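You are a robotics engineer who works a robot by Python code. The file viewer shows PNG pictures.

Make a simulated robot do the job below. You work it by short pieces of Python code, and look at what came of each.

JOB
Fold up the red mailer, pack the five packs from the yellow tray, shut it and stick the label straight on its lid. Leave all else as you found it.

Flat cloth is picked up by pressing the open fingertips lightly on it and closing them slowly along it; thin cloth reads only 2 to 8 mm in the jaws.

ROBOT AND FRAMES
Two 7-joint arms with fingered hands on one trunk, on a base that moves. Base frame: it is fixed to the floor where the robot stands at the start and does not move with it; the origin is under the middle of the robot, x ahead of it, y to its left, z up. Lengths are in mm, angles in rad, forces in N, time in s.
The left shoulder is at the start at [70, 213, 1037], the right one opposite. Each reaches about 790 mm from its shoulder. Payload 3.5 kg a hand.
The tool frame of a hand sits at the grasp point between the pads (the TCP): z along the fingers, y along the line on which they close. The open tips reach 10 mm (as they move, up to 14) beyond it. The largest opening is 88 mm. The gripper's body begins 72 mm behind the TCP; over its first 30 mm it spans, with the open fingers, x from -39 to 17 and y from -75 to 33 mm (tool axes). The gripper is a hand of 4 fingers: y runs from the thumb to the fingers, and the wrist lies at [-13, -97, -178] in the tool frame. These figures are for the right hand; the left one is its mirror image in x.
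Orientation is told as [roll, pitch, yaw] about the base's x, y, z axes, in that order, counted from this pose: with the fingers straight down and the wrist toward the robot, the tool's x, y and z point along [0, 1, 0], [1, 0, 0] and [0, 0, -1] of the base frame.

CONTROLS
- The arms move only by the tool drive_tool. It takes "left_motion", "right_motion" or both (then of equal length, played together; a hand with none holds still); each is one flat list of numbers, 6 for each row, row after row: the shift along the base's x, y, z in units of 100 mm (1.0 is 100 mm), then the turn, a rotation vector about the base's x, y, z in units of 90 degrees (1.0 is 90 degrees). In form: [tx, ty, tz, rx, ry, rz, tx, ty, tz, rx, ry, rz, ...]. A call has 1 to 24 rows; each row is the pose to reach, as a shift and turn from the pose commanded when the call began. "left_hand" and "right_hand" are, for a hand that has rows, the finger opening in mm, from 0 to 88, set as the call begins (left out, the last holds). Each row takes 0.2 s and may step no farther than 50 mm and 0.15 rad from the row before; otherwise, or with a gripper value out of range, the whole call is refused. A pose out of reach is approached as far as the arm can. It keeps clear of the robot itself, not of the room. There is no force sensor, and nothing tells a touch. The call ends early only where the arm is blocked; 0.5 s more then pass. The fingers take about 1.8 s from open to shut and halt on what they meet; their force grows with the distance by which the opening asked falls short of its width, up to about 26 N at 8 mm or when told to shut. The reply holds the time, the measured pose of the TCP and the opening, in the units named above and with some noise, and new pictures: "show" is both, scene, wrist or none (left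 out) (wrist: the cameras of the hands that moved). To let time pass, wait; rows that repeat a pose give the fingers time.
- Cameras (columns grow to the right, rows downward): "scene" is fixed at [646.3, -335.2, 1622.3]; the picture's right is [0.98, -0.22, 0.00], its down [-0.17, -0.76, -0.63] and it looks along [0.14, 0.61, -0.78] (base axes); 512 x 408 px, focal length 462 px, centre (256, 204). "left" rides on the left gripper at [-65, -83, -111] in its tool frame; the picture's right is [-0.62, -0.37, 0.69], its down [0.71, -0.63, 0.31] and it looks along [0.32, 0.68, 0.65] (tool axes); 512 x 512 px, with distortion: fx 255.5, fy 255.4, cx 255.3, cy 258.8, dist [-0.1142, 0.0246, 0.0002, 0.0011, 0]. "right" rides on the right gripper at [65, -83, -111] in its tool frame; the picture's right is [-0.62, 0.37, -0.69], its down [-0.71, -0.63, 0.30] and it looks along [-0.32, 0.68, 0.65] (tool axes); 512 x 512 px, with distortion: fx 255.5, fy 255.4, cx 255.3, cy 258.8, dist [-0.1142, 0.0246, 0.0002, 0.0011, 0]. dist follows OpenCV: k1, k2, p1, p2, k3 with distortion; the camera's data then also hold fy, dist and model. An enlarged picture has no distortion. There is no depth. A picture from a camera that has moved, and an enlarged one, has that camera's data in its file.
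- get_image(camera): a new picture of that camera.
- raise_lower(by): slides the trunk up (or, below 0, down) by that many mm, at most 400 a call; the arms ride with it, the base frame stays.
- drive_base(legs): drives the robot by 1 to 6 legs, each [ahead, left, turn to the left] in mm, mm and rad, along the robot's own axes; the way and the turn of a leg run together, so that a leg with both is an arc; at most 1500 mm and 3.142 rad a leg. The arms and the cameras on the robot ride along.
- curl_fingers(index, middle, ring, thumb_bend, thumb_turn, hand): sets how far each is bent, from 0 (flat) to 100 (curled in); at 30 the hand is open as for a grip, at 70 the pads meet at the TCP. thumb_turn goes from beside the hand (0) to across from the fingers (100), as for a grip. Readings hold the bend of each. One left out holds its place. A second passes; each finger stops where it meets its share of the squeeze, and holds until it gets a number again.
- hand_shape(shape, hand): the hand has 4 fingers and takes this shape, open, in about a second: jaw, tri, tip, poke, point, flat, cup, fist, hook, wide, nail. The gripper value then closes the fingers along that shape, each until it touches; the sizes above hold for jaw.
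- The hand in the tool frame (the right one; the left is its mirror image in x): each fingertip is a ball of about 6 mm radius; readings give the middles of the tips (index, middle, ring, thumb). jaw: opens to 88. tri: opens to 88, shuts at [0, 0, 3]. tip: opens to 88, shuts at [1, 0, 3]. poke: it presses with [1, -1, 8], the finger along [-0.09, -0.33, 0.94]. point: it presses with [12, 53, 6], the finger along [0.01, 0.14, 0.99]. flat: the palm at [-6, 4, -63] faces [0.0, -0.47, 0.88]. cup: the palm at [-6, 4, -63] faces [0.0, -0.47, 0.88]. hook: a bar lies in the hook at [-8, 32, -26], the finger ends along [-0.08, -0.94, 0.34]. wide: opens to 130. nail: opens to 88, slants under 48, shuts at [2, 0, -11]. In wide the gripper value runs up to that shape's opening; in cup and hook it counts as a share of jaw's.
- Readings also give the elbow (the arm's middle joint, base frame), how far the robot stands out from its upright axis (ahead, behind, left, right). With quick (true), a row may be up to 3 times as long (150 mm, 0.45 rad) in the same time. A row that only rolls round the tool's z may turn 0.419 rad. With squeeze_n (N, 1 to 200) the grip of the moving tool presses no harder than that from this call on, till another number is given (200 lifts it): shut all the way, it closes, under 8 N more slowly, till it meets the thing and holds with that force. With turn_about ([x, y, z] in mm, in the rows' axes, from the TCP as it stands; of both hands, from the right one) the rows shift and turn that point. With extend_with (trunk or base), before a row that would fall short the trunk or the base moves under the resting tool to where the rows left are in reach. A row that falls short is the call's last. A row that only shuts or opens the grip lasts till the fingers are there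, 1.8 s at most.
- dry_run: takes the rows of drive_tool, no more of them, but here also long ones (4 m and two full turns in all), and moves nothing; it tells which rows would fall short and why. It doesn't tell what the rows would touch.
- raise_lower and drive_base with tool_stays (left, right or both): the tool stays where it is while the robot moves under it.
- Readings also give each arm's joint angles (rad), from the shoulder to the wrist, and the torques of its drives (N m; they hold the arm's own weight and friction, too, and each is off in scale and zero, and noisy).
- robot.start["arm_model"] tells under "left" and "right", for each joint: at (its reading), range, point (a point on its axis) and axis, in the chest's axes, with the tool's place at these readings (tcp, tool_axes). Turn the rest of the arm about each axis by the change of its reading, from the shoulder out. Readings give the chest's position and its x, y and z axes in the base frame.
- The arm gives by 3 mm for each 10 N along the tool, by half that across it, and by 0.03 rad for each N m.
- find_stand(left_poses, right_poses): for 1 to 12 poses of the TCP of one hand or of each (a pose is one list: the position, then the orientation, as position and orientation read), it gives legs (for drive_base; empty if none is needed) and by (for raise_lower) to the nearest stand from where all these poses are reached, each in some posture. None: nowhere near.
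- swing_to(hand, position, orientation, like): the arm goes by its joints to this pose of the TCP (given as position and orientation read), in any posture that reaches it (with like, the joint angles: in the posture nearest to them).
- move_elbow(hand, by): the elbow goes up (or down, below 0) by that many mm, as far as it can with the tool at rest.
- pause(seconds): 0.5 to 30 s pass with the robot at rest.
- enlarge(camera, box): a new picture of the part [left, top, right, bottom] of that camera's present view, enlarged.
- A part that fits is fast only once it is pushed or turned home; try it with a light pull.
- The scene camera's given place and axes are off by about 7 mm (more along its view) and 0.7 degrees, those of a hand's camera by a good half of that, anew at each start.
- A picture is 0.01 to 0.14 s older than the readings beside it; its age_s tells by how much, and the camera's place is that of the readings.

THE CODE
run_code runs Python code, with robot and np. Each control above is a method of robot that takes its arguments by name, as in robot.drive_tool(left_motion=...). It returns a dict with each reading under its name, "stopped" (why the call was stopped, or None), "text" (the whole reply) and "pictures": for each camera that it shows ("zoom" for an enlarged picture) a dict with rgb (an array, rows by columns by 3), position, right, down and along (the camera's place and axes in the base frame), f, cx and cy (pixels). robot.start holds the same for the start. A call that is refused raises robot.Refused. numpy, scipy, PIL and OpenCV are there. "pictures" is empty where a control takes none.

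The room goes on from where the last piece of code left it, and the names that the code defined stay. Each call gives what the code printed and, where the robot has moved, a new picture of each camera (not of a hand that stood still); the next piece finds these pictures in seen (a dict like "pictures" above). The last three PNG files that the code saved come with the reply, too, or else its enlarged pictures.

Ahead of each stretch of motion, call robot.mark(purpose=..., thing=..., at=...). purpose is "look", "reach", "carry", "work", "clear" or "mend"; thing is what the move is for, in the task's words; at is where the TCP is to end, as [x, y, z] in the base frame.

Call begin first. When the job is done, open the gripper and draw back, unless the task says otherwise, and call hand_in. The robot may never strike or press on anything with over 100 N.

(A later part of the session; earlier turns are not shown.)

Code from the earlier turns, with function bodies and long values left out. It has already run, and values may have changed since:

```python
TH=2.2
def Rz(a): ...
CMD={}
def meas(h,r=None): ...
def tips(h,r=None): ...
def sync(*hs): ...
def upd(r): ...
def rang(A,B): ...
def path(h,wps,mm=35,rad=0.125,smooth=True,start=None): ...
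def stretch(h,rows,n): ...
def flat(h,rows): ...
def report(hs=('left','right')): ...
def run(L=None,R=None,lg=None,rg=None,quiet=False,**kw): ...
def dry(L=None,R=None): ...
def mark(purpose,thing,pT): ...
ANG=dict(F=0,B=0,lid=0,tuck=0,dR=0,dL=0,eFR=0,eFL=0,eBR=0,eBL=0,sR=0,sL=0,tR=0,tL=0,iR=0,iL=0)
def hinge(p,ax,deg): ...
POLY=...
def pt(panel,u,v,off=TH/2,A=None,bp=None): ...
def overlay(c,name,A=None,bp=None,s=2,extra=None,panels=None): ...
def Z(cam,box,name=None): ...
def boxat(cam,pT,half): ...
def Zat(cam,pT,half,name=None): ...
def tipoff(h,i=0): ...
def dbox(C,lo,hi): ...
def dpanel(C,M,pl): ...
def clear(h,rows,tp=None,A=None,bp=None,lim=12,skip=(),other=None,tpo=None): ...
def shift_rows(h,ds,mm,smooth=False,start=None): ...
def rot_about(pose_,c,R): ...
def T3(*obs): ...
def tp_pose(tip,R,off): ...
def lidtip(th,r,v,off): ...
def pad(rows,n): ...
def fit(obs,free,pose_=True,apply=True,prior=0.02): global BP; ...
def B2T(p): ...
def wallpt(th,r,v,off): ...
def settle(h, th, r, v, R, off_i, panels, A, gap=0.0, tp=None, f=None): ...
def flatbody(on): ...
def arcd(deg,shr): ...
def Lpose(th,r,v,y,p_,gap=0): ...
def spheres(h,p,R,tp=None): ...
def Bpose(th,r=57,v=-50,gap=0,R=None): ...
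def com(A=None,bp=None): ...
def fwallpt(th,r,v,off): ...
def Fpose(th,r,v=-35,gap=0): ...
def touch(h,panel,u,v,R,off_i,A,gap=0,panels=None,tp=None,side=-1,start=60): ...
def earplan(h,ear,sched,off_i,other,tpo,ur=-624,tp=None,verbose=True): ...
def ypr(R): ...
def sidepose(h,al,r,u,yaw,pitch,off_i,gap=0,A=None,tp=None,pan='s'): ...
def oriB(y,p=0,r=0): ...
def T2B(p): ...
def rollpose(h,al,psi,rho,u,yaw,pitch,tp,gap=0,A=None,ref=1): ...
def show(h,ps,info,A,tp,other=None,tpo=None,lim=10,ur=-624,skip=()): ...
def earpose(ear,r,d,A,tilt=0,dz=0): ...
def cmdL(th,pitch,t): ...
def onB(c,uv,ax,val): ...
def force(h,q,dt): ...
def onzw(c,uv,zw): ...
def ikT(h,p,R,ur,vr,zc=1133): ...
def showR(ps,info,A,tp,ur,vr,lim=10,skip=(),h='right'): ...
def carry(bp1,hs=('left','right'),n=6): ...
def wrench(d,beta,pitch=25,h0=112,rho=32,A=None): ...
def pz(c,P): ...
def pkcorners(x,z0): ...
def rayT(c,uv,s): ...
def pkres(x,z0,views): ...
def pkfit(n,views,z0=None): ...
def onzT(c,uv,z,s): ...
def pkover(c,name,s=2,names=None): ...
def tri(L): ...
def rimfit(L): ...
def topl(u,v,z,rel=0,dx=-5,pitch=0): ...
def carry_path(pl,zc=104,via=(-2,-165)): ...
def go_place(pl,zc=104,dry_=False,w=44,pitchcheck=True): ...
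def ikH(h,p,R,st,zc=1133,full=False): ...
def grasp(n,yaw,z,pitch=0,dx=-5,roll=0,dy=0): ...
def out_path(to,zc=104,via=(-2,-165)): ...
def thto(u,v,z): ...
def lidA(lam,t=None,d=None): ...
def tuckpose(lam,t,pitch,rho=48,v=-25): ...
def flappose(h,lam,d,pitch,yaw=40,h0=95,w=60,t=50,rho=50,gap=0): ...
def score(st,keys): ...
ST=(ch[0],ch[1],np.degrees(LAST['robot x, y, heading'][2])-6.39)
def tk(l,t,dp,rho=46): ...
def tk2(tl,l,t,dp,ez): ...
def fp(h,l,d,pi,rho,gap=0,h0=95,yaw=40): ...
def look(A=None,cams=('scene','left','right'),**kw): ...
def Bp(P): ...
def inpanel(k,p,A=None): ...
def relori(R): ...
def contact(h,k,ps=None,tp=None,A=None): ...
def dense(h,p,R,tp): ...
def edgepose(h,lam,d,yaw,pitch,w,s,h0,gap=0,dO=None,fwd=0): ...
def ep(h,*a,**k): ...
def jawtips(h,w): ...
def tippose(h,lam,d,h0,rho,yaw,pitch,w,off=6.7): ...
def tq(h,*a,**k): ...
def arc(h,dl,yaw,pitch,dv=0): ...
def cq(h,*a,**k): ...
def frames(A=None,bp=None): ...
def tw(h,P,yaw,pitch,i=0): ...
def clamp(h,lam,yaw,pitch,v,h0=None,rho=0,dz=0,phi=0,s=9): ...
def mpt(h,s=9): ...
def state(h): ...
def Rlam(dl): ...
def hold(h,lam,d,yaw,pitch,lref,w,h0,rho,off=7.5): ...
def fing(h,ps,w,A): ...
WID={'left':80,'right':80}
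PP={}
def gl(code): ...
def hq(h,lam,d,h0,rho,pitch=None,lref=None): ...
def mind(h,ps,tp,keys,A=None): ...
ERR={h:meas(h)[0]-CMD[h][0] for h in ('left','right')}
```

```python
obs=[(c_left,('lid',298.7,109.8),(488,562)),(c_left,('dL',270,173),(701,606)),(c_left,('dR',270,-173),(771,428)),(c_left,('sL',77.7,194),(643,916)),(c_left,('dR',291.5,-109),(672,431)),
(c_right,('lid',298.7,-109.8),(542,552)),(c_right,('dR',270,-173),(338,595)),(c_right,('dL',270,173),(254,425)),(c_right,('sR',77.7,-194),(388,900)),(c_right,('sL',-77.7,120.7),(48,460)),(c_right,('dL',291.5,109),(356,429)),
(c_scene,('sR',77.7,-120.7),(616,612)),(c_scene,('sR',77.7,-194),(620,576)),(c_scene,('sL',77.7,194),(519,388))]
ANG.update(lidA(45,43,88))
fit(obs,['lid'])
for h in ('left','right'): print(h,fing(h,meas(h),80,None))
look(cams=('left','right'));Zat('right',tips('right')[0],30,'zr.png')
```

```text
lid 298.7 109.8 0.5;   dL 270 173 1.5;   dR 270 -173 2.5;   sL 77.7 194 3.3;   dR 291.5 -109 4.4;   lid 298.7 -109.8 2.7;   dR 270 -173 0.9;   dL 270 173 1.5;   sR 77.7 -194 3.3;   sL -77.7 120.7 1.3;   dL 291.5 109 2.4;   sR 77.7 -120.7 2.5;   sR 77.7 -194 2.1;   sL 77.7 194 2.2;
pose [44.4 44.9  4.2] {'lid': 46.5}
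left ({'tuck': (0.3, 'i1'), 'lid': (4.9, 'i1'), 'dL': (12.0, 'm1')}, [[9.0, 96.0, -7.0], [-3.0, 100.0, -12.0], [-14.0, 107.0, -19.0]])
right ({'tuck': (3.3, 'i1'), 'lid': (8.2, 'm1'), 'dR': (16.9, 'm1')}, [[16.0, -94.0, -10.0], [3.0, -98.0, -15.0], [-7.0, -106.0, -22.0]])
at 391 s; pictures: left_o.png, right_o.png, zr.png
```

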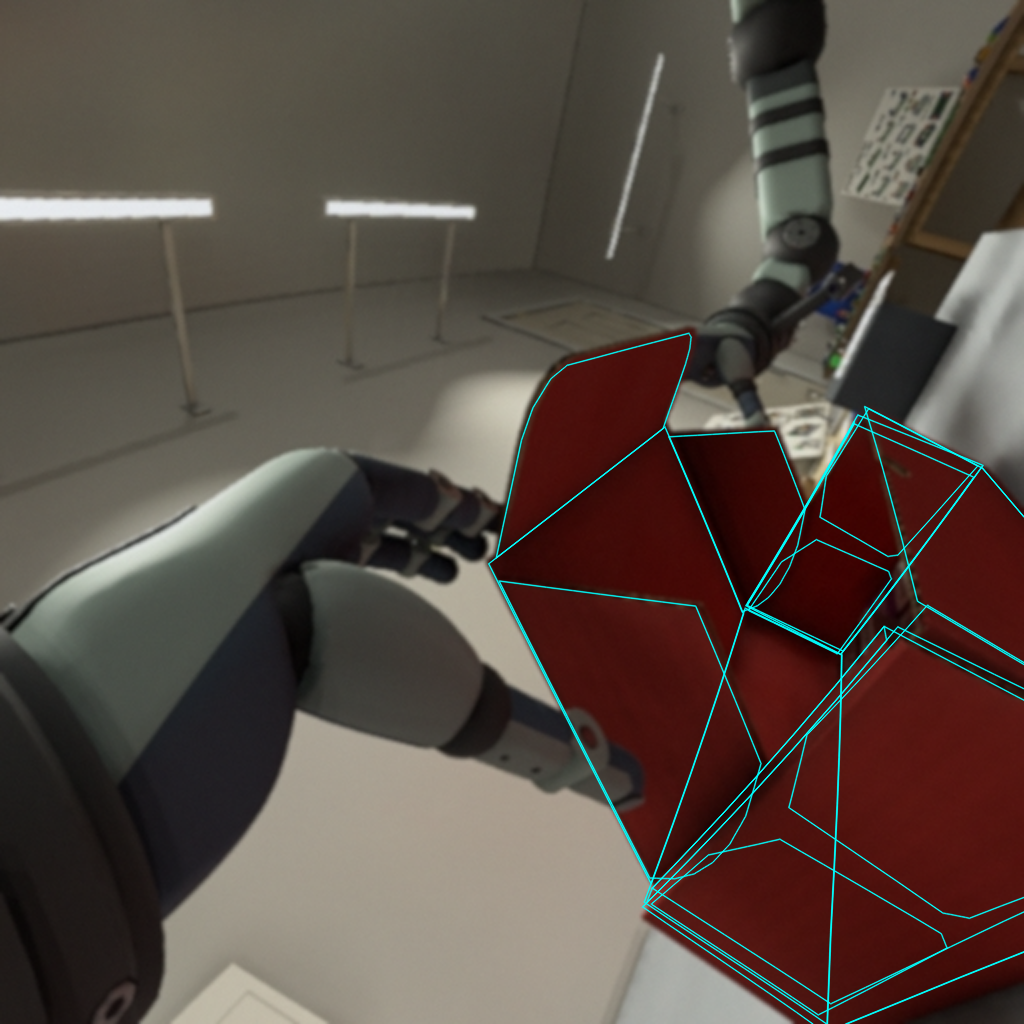

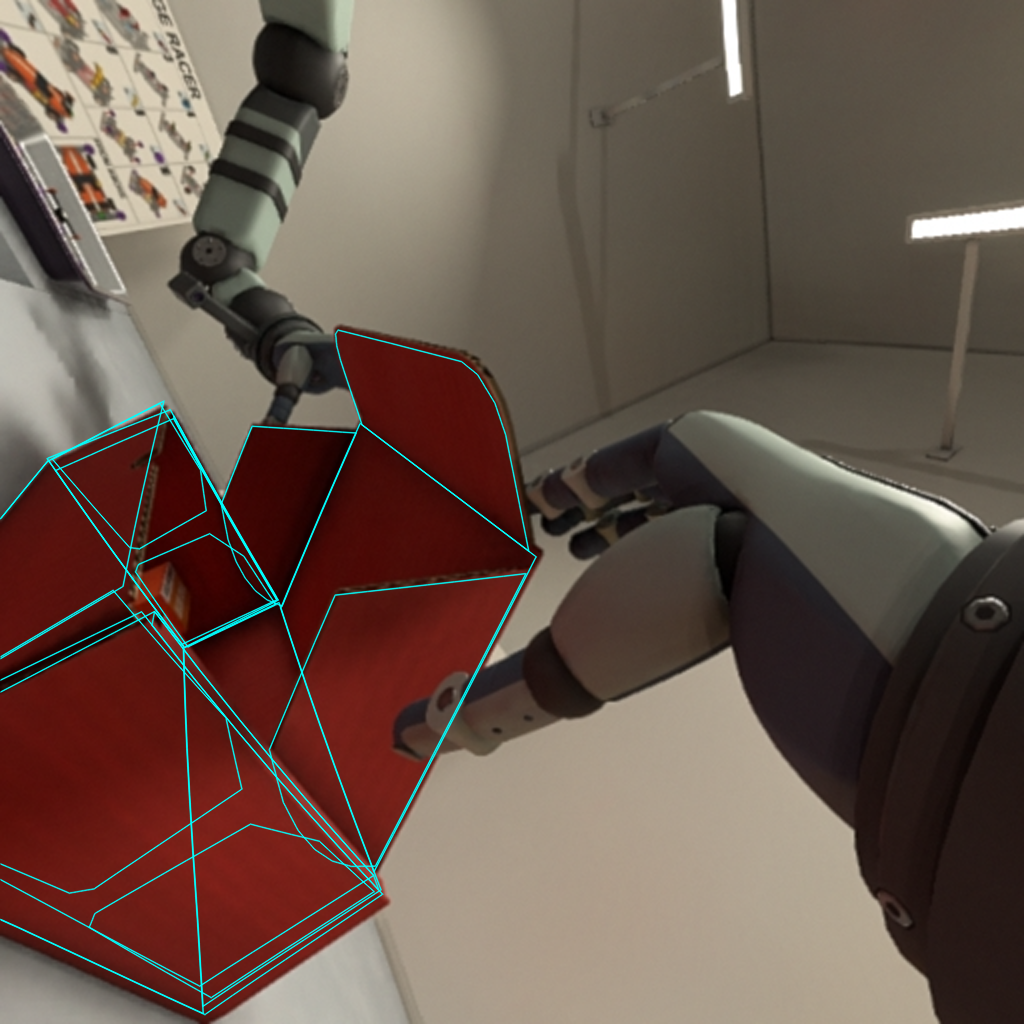

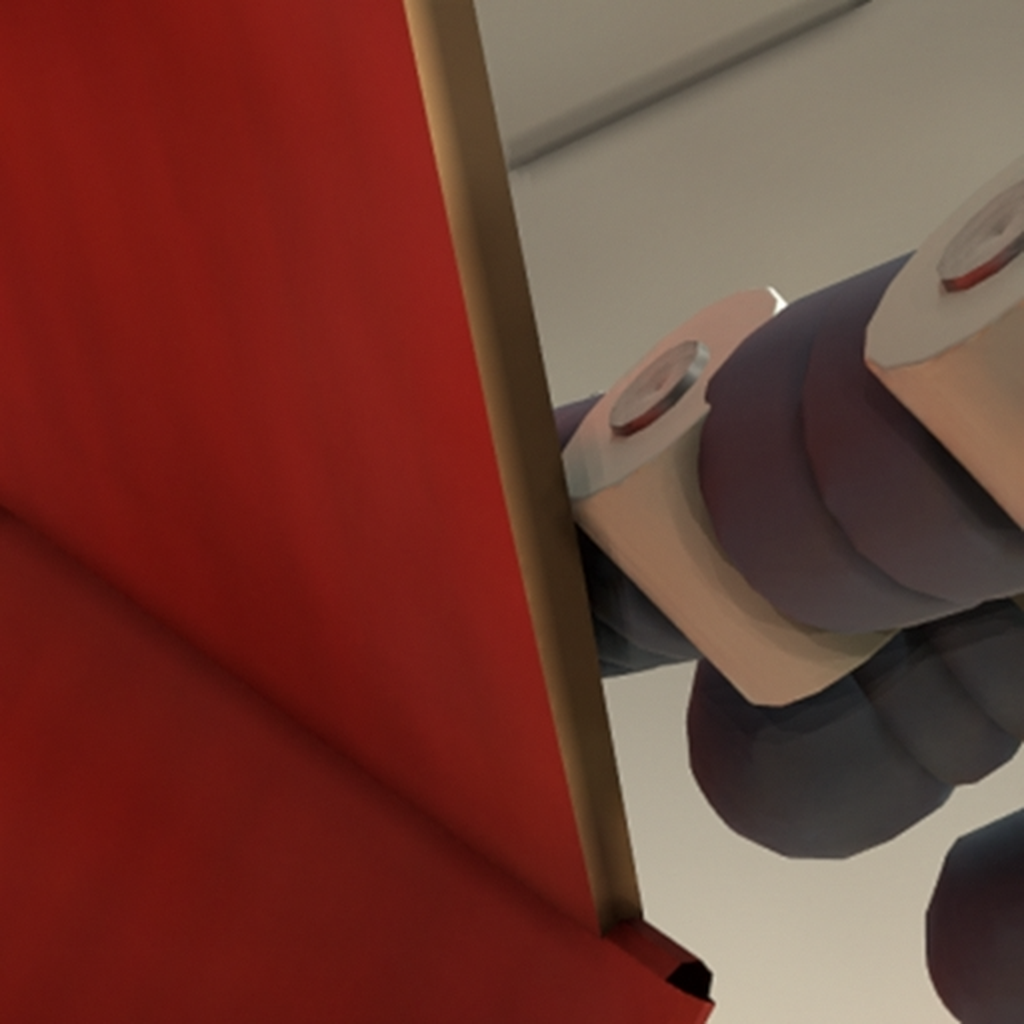

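```python
ERR={h:meas(h)[0]-CMD[h][0] for h in ('left','right')};print(ERR)
WID['right']=64;VT=12
def thp(lam,t,pitch,rho=42,gap=0,yaw=4,w=64,v=None):
    A=lidA(lam,t);P=(frames(A)['tuck']@[298.7+rho,VT if v is None else v,TH/2-7.5-gap,1])[:3]
    return tp_pose(P,oriB(yaw,pitch),jawtips('right',w)[3])
def thq(*a,**k):
    ps=thp(*a,**k);return (ps[0]-ERR['right'],ps[1])
tp=jawtips('right',64)
W=[tw('right',(-22,-92,226),52,30),thq(45,43,25,42,16,22,v=-60),thq(45,43,25,42,5,4),thq(47,43,25,42,0,4)]
Pr=path('right',W[:3],mm=28)+path('right',W[3:],mm=12,start=W[2])
for p,R in Pr: print(T2B(p+ERR['right']+R@tp[0]).round(0),T2B(p+ERR['right']+R@tp[3]).round(0),mind('right',(p+ERR['right'],R),tp,['tuck','lid','dR']),ikH('right',p,R,ST,1130))
clear('right',[(p+ERR['right'],R) for p,R in Pr],tp,lim=25,skip=tuple(POLY),other=meas('left'))
for w in [(54,58,25),(60,82,25),(63,98,25),(70,98,25),(72,97,25)]:
    ps=thp(*w);A=lidA(w[0],w[1]);print(w,ikH('right',*ps,ST,1130),'th',T2B(ps[0]+ps[1]@tp[3]).round(0),'idx',T2B(ps[0]+ps[1]@tp[0]).round(0),'tuck tip',T2B(pt('tuck',365,0,0,A)).round(1),[mind('right',ps,tp,[k],A) for k in ('lid','tuck','F')])
print('wall top',T2B(pt('F',-149.5,0,TH/2)),T2B(pt('F',-149.5,0,-TH/2)))
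dry(R=Pr)
```

```text
{'left': array([-2.8, -0. ,  1.1]), 'right': array([0.7, 3.2, 4.8])}
[-38. -97. 195.] [ -36. -146.  136.] (7.9, 'tuck', 'i1') 0/0.38
[-35. -95. 205.] [ -41. -147.  149.] (17.7, 'tuck', 'i1') 0/0.35
[-31. -94. 213.] [ -46. -148.  160.] (26.0, 'tuck', 'i1') 0/0.50
[-28. -93. 219.] [ -51. -148.  171.] (32.5, 'tuck', 'i1') 0/0.59
[-25. -92. 224.] [ -55. -148.  181.] (36.2, 'tuck', 't1') 0/0.66
[-22. -92. 226.] [ -59. -148.  189.] (36.2, 'tuck', 't1') 0/0.72
[-18. -87. 230.] [ -63. -138.  194.] (28.5, 'tuck', 't1') 0/0.65
[-14. -73. 233.] [ -65. -119.  198.] (15.3, 'tuck', 't1') 0/0.61
[-10. -55. 235.] [-66. -95. 202.] (13.8, 'tuck', 't1') 0/0.58
[ -7. -36. 236.] [-68. -69. 204.] (16.1, 'tuck', 't1') 0/0.52
[ -4. -19. 235.] [-69. -45. 204.] (15.7, 'tuck', 't1') 0/0.43
[ -1.   1. 231.] [-69. -17. 200.] (11.7, 'tuck', 't1') 0/0.33
[  1.  22. 225.] [-68.  12. 194.] (5.5, 'tuck', 't1') 0/0.21
[ -3.  22. 215.] [-73.  12. 183.] (-4.9, 'tuck', 't1') 0/0.21
right 14 rows; near: {}
(54, 58, 25) 0/0.21 th [-84.  12. 153.] idx [-15.  22. 185.] tuck tip [-103.6    0.   137. ] [(27.4, 'lid', 'i1'), (0.4, 'tuck', 't1'), (72.3, 'F', 't1')]
(60, 82, 25) 0/0.21 th [-82.  12. 120.] idx [-13.  22. 152.] tuck tip [-91.4   0.   96.5] [(14.2, 'lid', 'i1'), (0.4, 'tuck', 't1'), (39.5, 'F', 't1')]
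(63, 98, 25) 0/0.22 th [-75.  12. 105.] idx [ -6.  22. 136.] tuck tip [-75.9   0.   79.2] [(9.8, 'lid', 'i1'), (0.4, 'tuck', 't1'), (25.1, 'F', 't1')]
(70, 98, 25) 0/0.21 th [-78.  12.  86.] idx [ -8.  22. 117.] tuck tip [-75.4  -0.   60.4] [(3.4, 'lid', 'm1'), (0.4, 'tuck', 't1'), (6.5, 'F', 't1')]
(72, 97, 25) 0/0.22 th [-79.  12.  81.] idx [ -9.  22. 112.] tuck tip [-75.9   0.   55.2] [(1.4, 'lid', 'm1'), (0.4, 'tuck', 't1'), (1.6, 'F', 't1')]
wall top [-83.    0.   73.8] [-85.2  -0.   73.6]
14 rows: every row is in reach
right fingertips at the last pose, as now bent (base frame): [[732.0, 162.0, 996.0], [738.0, 149.0, 998.0], [740.0, 135.0, 1001.0], [655.0, 136.0, 960.0]]
at 391 s; pictures: scene
```

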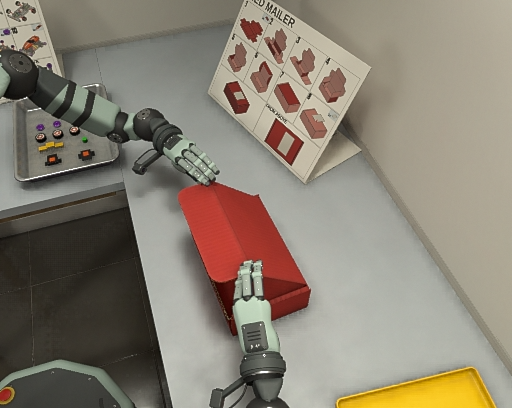

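```python
VT=6
W=[tw('right',(-22,-92,226),52,30),thq(45,43,25,42,16,26,v=-60),thq(45,43,25,42,6,12),thq(50,48,25,42,0,12)]
Pr=path('right',W[:3],mm=28)+path('right',W[3:],mm=11,start=W[2])
mark('reach','tuck of the red mailer lid',Pr[-1][0])
run(R=Pr,rg=64)
ANG.update(lidA(50,48,88));look()
```

```text
right p [ -2.1  56.5 189.6] err [-0.1  4.9  5. ] aerr 0.2 w 62.6 q [1.79, 0.15, 1.4, 1.75, 1.03, 0.85, -0.4]
   tips [[30.8, 71.6, 203.8], [34.5, 57.2, 203.6], [37.2, 44.1, 206.3], [-32.9, 47.8, 170.4]] bend [41.0, 41.0, 41.0, 42.0, 99.0]
at 395 s; pictures: scene, right, scene_o.png, left_o.png, right_o.png
```

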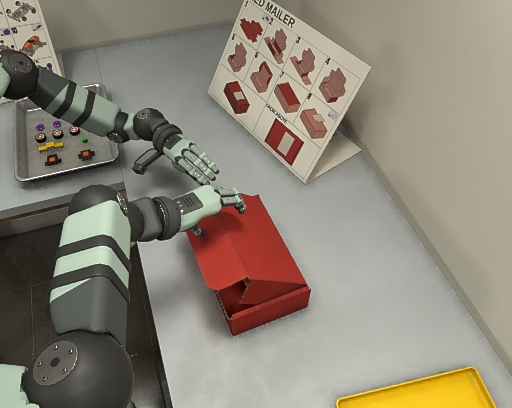

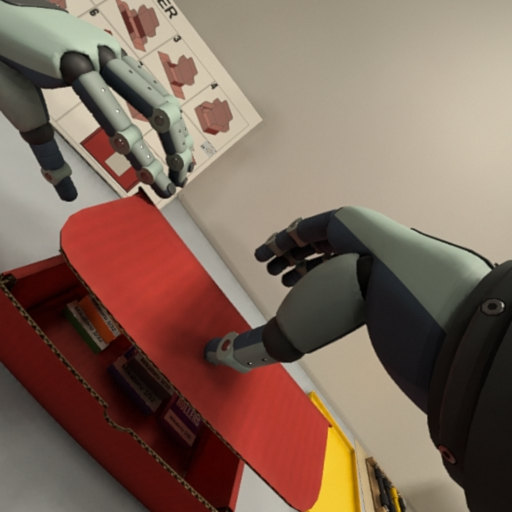

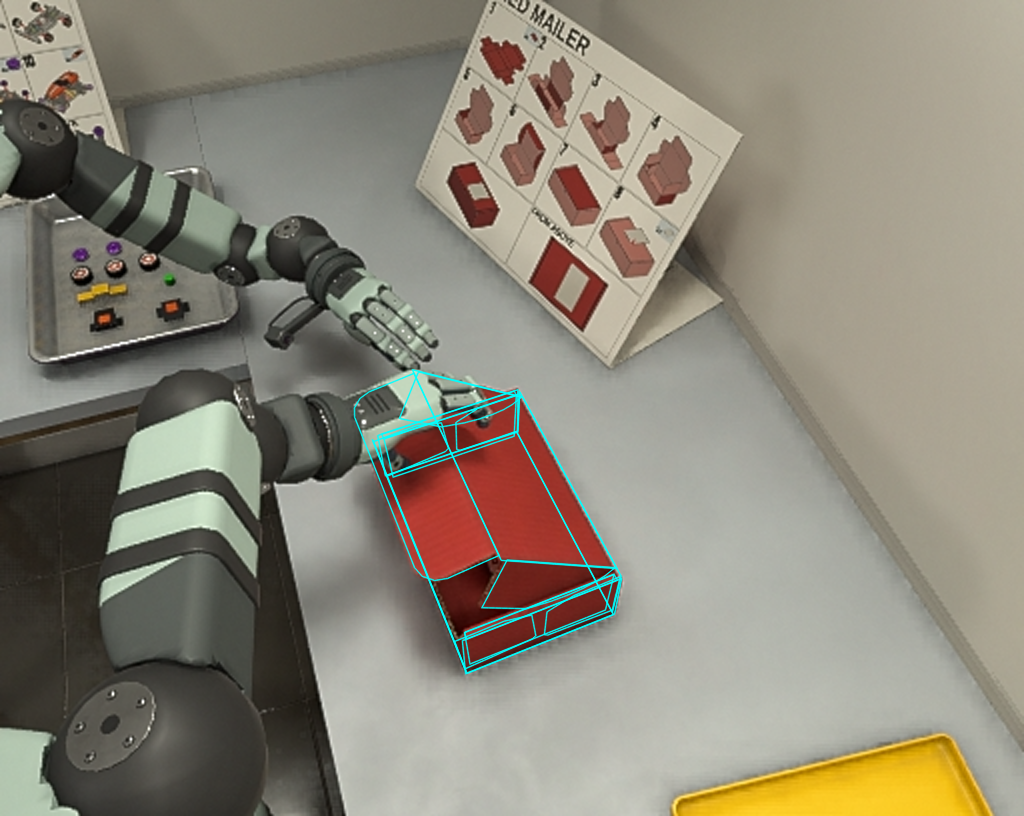

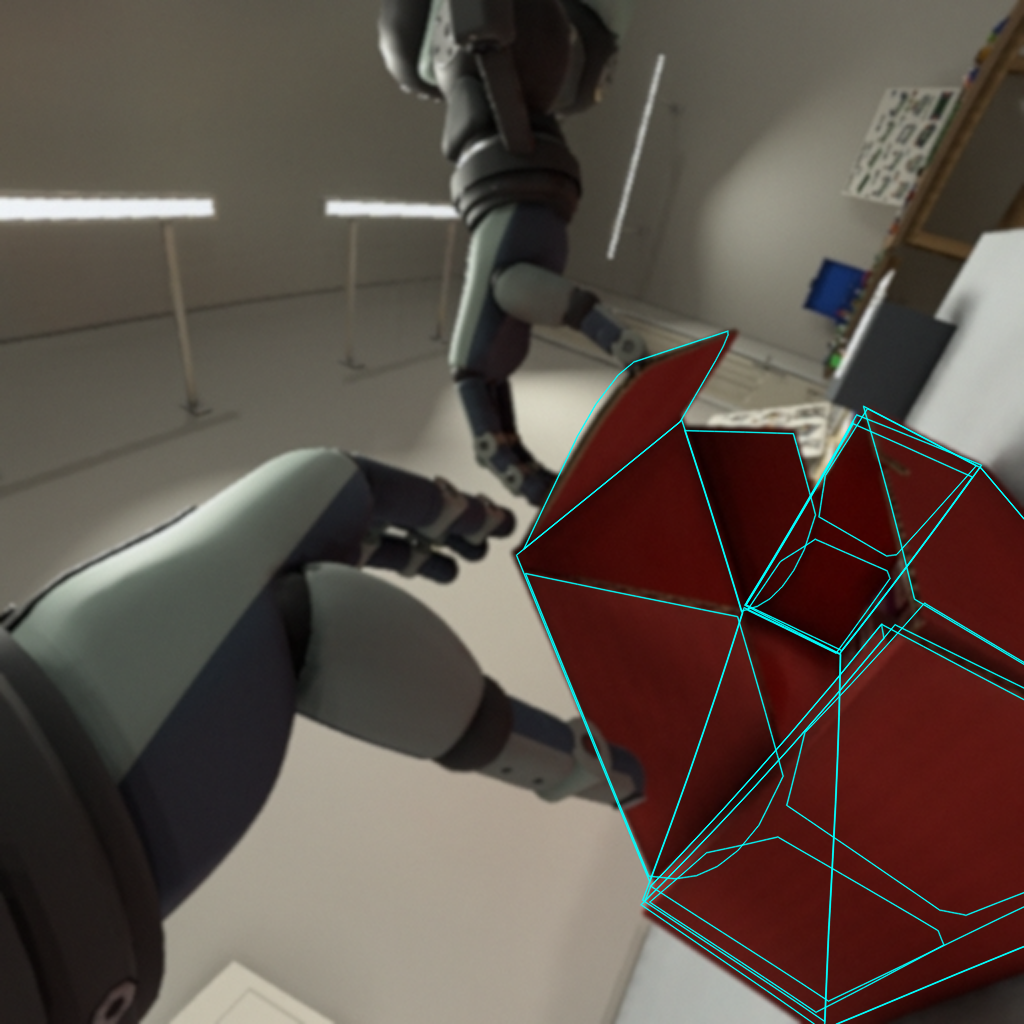

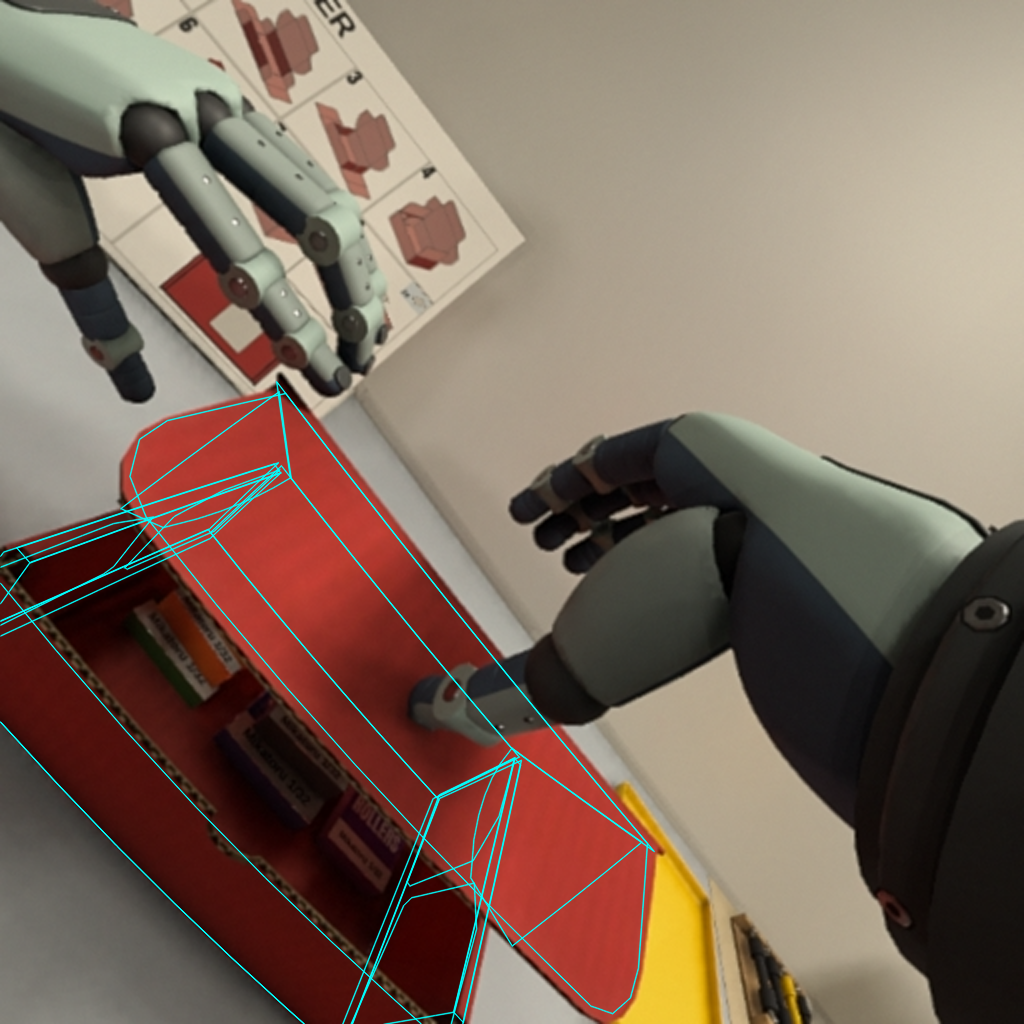

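```python
WID['left']=44;tp=jawtips('left',44);ERR['left']=np.array([-2.8,0.3,0.5])
R=oriB(-48,27);T_=Bp(tp@R.T+B2T([0,0,0]))
for u in np.arange(120,85,-0.5):
    p=np.array([u-T_[0][0],130-T_[3][1],54-T_[0][2]]);ps=(B2T(p),R);m_=mind('left',ps,tp,['B','lid','dL','tL'])
    if m_[0]<=-1.5: break
IB=T2B(ps[0]+R@tp[0]);print(IB,m_,'cam',T2B(ps[0]+R@[-69,-93,-121]))
W=[tw('left',(20,122,185),-60,42),tw('left',(IB[0]+6,IB[1]+10,110),-48,27),tw('left',IB+[4,3,18],-48,27),tw('left',IB,-48,27)]
Pl=path('left',W[:3],mm=30)+path('left',W[3:],mm=10,start=W[2])
for i,(p,R) in enumerate(Pl):
    tq_=jawtips('left',max(44,80-10*(i+1)));print(T2B(p+ERR['left']+R@tq_[0]).round(0),T2B(p+ERR['left']+R@tq_[3]).round(0),mind('left',(p+ERR['left'],R),tq_,['tuck','lid','dL','B','sL','tL']))
clear('left',[(p+ERR['left'],R) for p,R in Pl],tp,lim=40,skip=tuple(POLY),other=meas('right'))
dry(L=Pl)
```

```text
[95.5 88.9 54. ] (-1.7, 'lid', 'i0.6') cam [-61.7 167.9 109.1]
[-25. 107. 191.] [-23. 158. 127.] (16.8, 'lid', 'i1-')
[-11. 114. 191.] [-18. 162. 137.] (25.1, 'lid', 'i1')
[  3. 120. 188.] [ -9. 163. 144.] (33.0, 'lid', 'i1')
[ 18. 122. 185.] [  2. 161. 148.] (40.8, 'lid', 'i1')
[ 40. 118. 177.] [ 20. 159. 142.] (44.0, 'lid', 't1')
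[ 70. 111. 155.] [ 46. 152. 125.] (38.7, 'lid', 't1')
[ 95. 103. 128.] [ 67. 144. 101.] (28.3, 'sL', 't1')
[101.  97. 102.] [ 71. 138.  77.] (10.7, 'sL', 't1')
[99. 92. 72.] [ 69. 133.  47.] (5.2, 'sL', 't1')
[97. 90. 63.] [ 67. 132.  38.] (3.7, 'sL', 't1')
[95. 89. 54.] [ 65. 130.  29.] (-1.7, 'lid', 'i0.6')
left 11 rows; near: {'table': (23.2, 't1', 10)}
11 rows: every row is in reach
left fingertips at the last pose, as now bent (base frame): [[823.0, 236.0, 840.0], [834.0, 246.0, 843.0], [841.0, 258.0, 845.0], [763.0, 289.0, 802.0]]
at 395 s; pictures: scene
```

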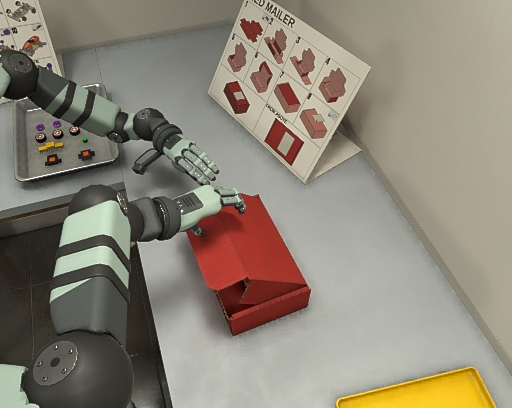

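```python
mark('reach','rear corner of the red mailer, to steady it',Pl[-1][0])
run(L=Pl,lg=44)
look(cams=('scene','left'));Zat('left',B2T([82,100,68]),35,'zl.png')
```

```text
left p [117.5 163.1  43.5] err [-3.2  1.2  0.5] aerr 0.4 w 44.5 q [1.53, 0.63, 0.81, 1.08, -0.34, -0.28, -1.36]
   tips [[133.2, 140.8, 52.9], [142.5, 151.6, 53.1], [152.0, 162.9, 56.0], [100.0, 180.5, 27.2]] bend [50.0, 50.0, 50.0, 51.0, 100.0]
at 397 s; pictures: scene, left, scene_o.png, left_o.png, zl.png
```

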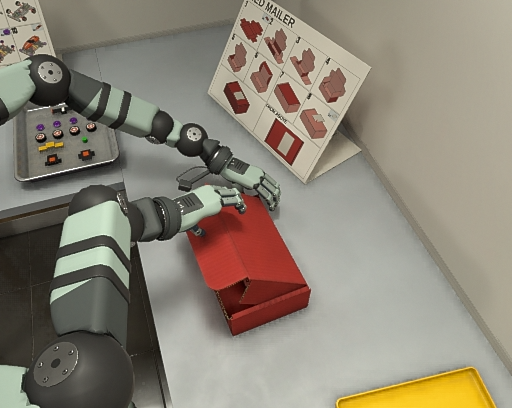

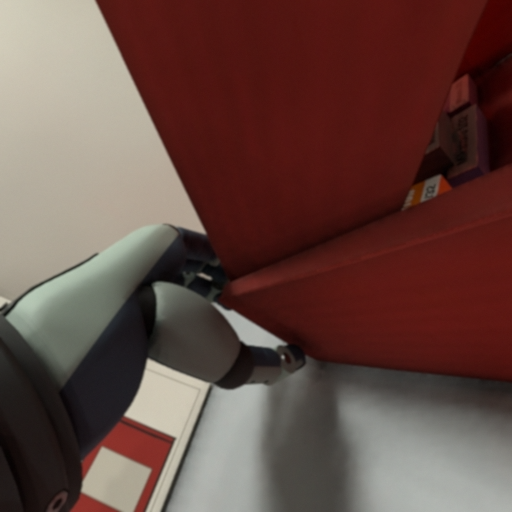

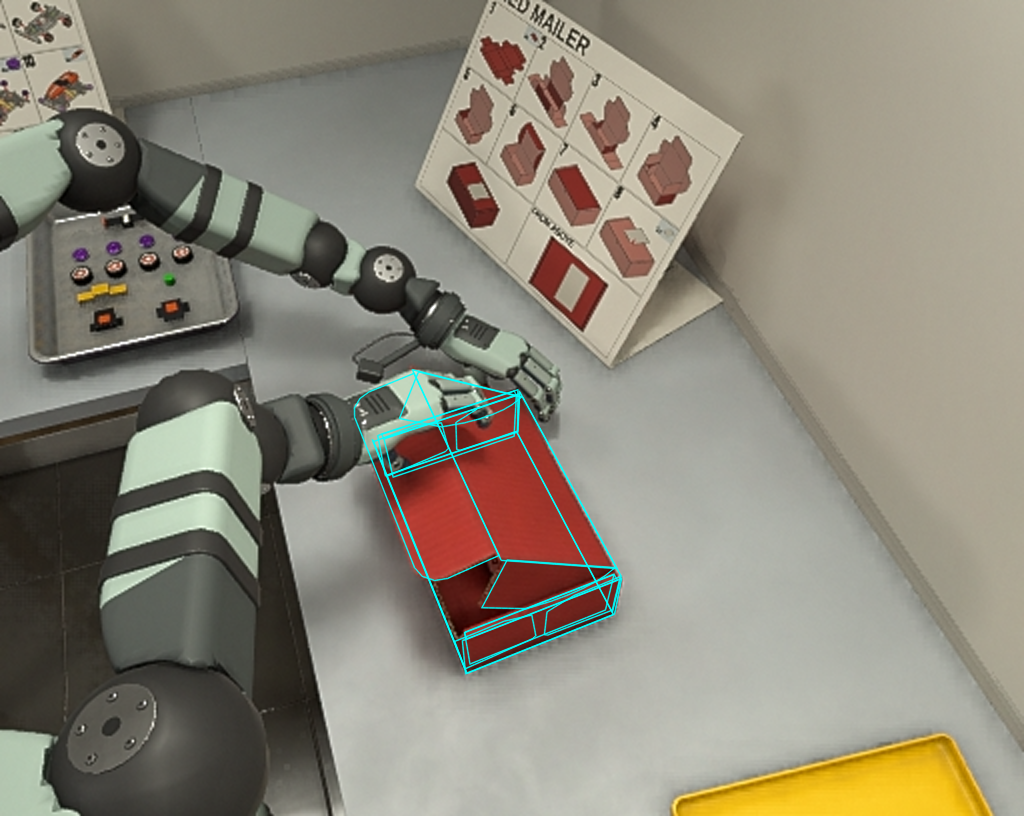

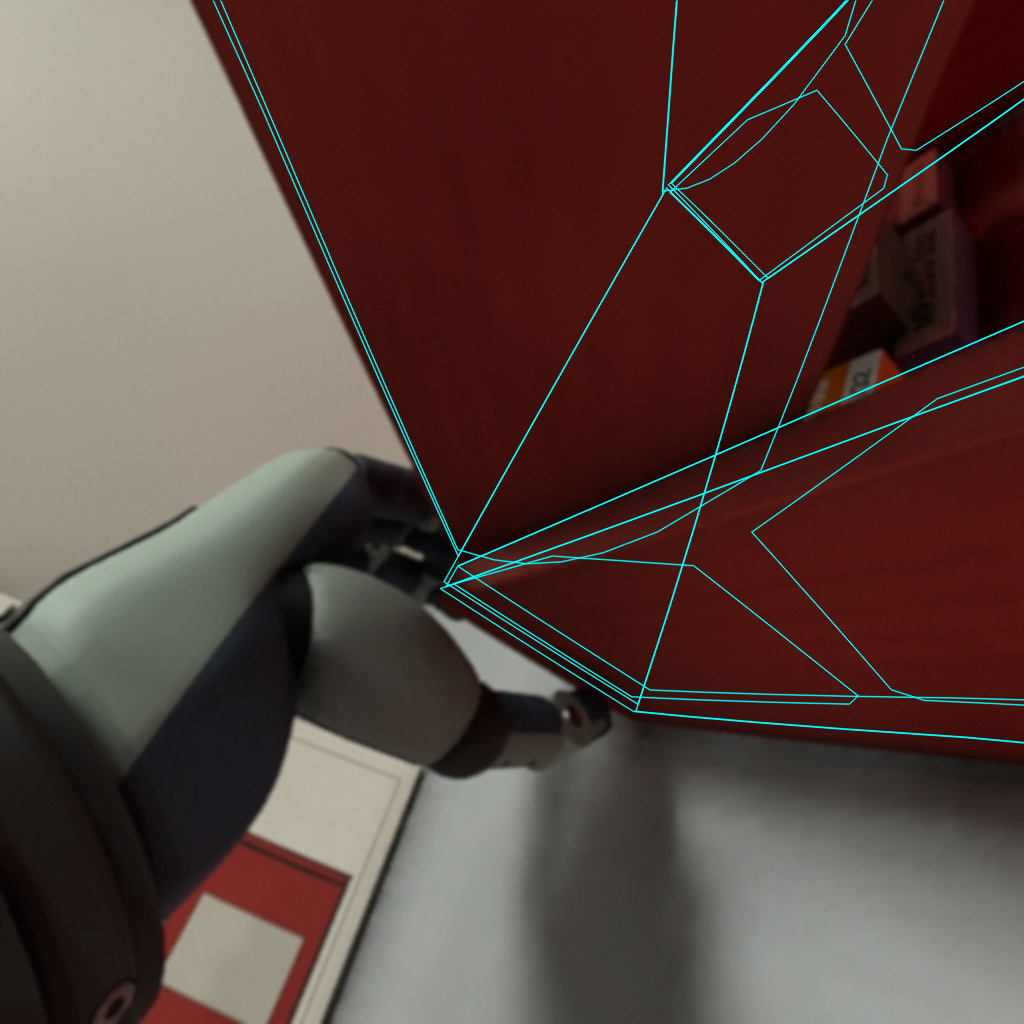

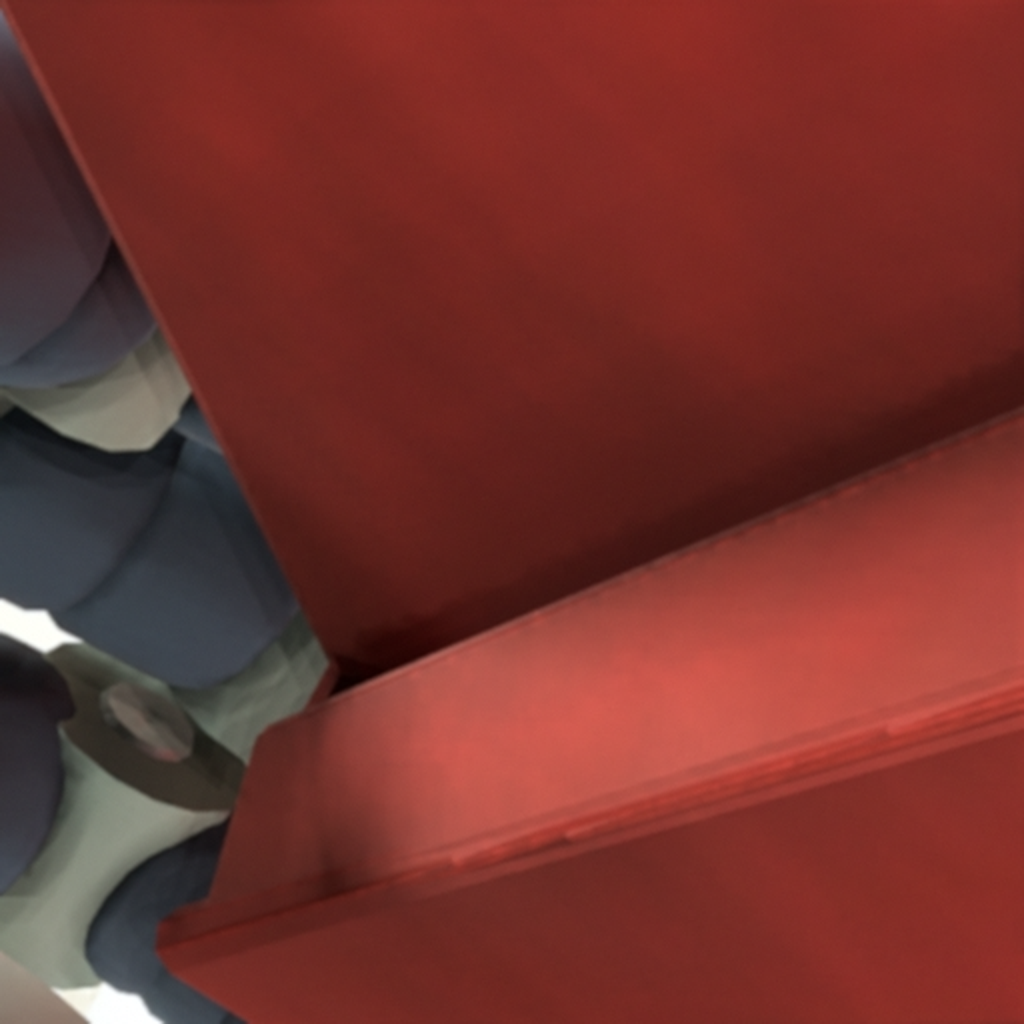

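```python
ERR['right']=meas('right')[0]-CMD['right'][0]
W=[thq(55,62,25,42,0,12),thq(59,80,25,42,0,12),thq(62,98,25,42,0,12)]
Pr=path('right',W,mm=12);print(len(Pr))
mark('work','tuck of the red mailer lid',Pr[-1][0])
run(R=Pr)
ANG.update(lidA(62,98,88));look()
```

```text
6
right p [  1.9  53.5 124.9] err [-0.6  3.   4.9] aerr 0.3 w 62.6 q [1.7, 0.14, 1.25, 1.72, 0.8, 0.93, -0.52]
   tips [[34.9, 68.7, 138.9], [38.5, 54.3, 138.8], [41.3, 41.3, 141.6], [-32.7, 42.7, 105.8]] bend [41.0, 41.0, 41.0, 42.0, 99.0]
at 399 s; pictures: scene, right, scene_o.png, left_o.png, right_o.png
```

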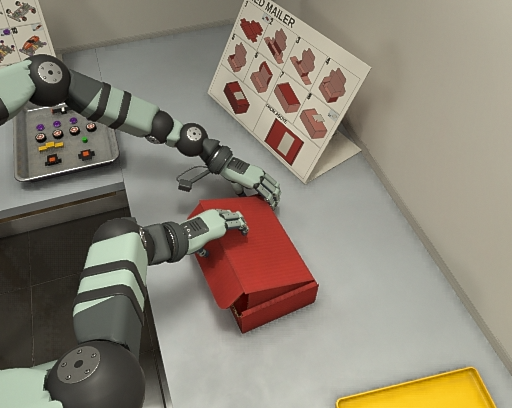

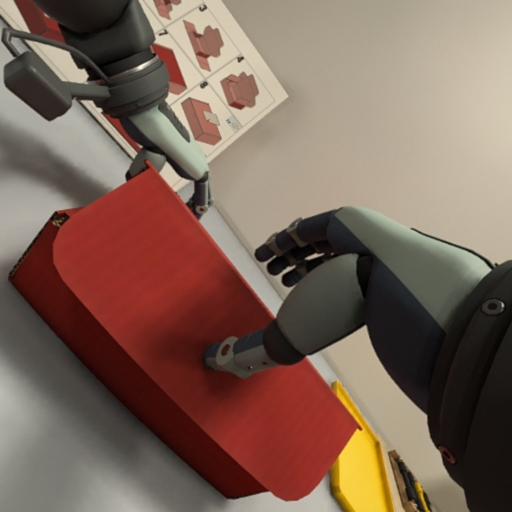

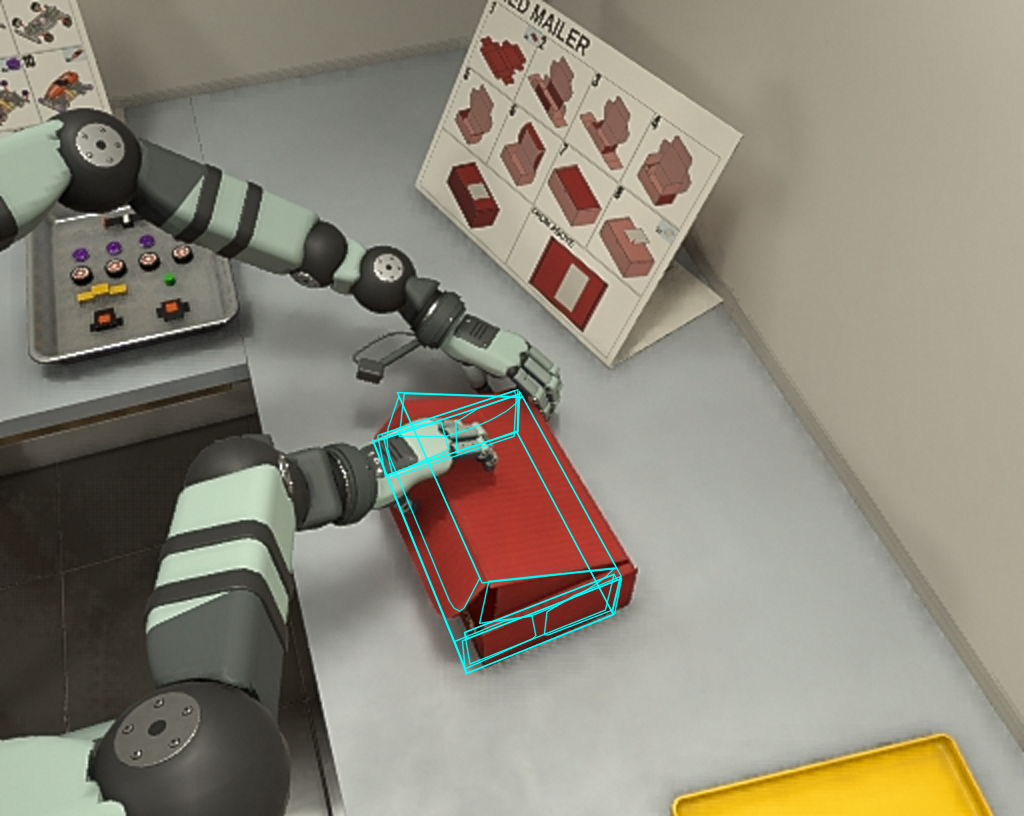

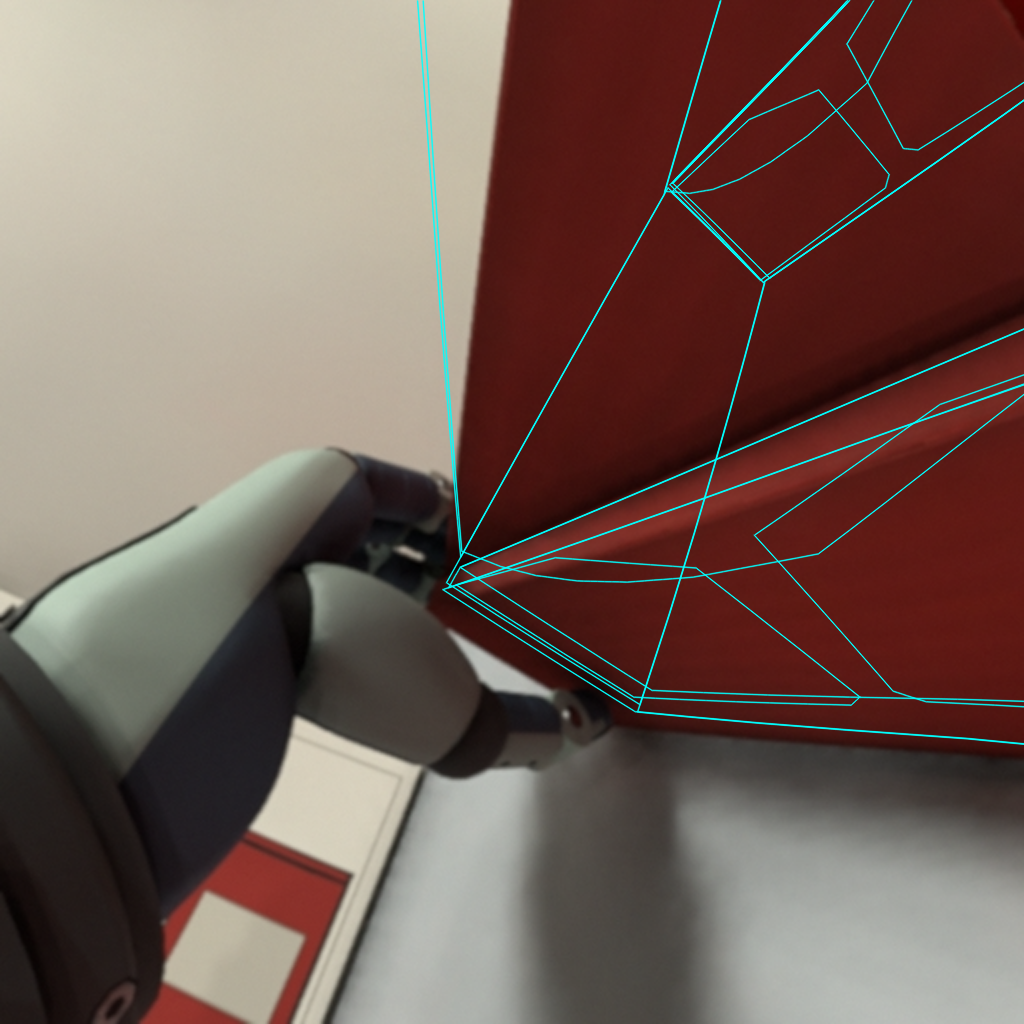

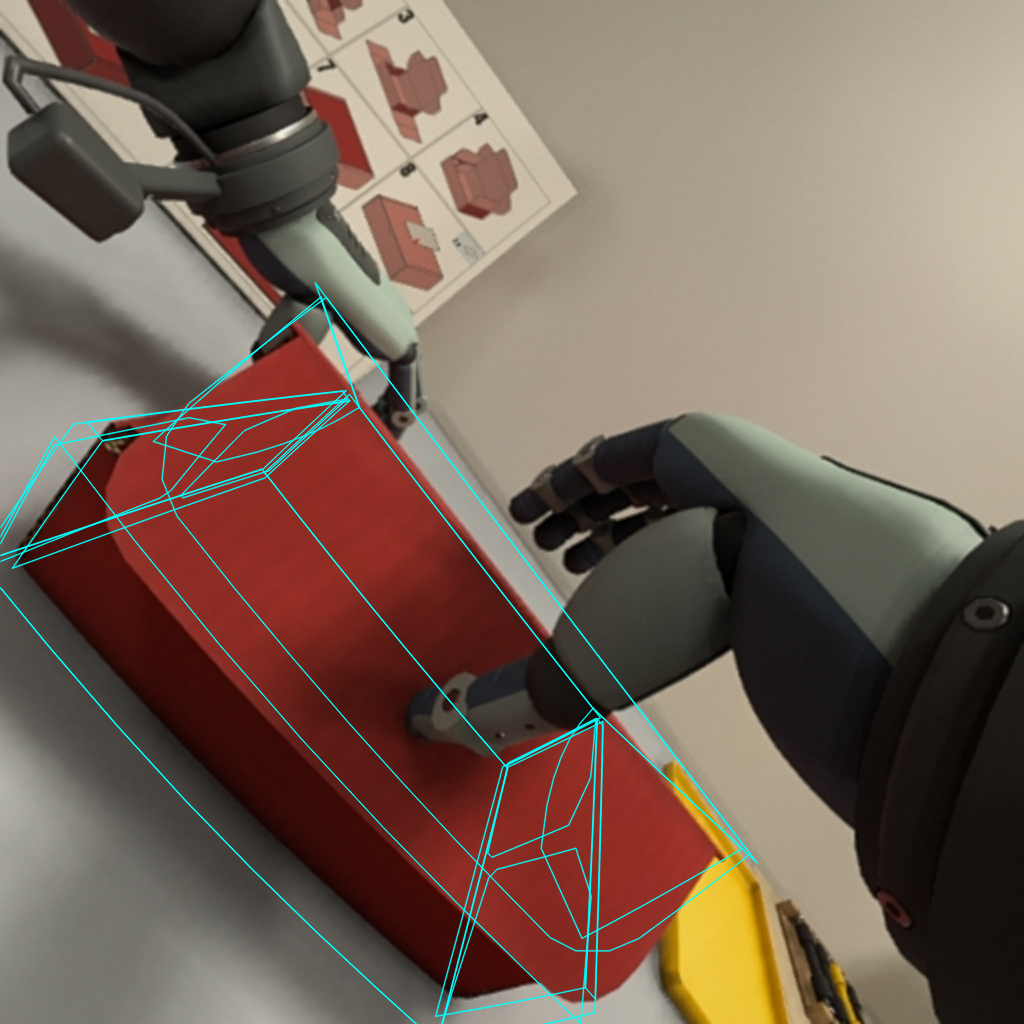

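```python
obs=[(c_right,('lid',298.7,109.8),(295,322)),(c_right,('lid',298.7,-109.8),(722,858)),(c_right,('sL',-77.7,194),(108,421)),(c_right,('sR',-77.7,-120.7),(462,997)),(c_right,('sL',-77.7,120.7),(17,555)),(c_right,('tuck',362,-94),(581,1002)),(c_right,('tuck',362,94),(106,487)),
(c_scene,('sR',77.7,-120.7),(631,602)),(c_scene,('sR',77.7,-194),(637,567)),(c_scene,('sR',-77.7,-120.7),(484,664)),(c_scene,('lid',298.7,-109.8),(489,586)),(c_scene,('lid',298.7,109.8),(400,399)),(c_left,('sL',77.7,194),(430,604))]
ANG.update(lidA(66,80,88))
fit(obs,['lid','tuck'])
print('lam',ANG['lid']-1.5,'thumb in tuck',inpanel('tuck',tips('right')[3])-[298.7,0,TH/2],'tuck tip',T2B(pt('tuck',365,0,0)))
print('left tips',Bp(tips('left')).round(0).tolist(),[mind('left',meas('left'),None,[k]) for k in ('B','lid','sL')])
look(cams=('scene','right'));Zat('scene',B2T([-80,-100,80]),60,'zs.png')
```

```text
lid 298.7 109.8 1.1;   lid 298.7 -109.8 3.7;   sL -77.7 194 0.4;   sR -77.7 -120.7 5.1;   sL -77.7 120.7 1.9;   tuck 362 -94 1.1;   tuck 362 94 2.2;   sR 77.7 -120.7 3.2;   sR 77.7 -194 1.0;   sR -77.7 -120.7 3.0;   lid 298.7 -109.8 4.4;   lid 298.7 109.8 2.8;   sL 77.7 194 1.8;
pose [58.3 47.3  5.9] {'lid': 69.3, 'tuck': 64.5}
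lam 67.81462834042706 thumb in tuck [39.9  4.8 -2.8] tuck tip [-108.6    0.    85.9]
left tips [[85.0, 86.0, 55.0], [95.0, 96.0, 54.0], [106.0, 106.0, 57.0], [56.0, 129.0, 28.0]] [(-8.3, 'B', 'i0.8-'), (-8.8, 'lid', 'i0.8-'), (1.1, 'sL', 't1')]
at 399 s; pictures: scene_o.png, right_o.png, zs.png
```

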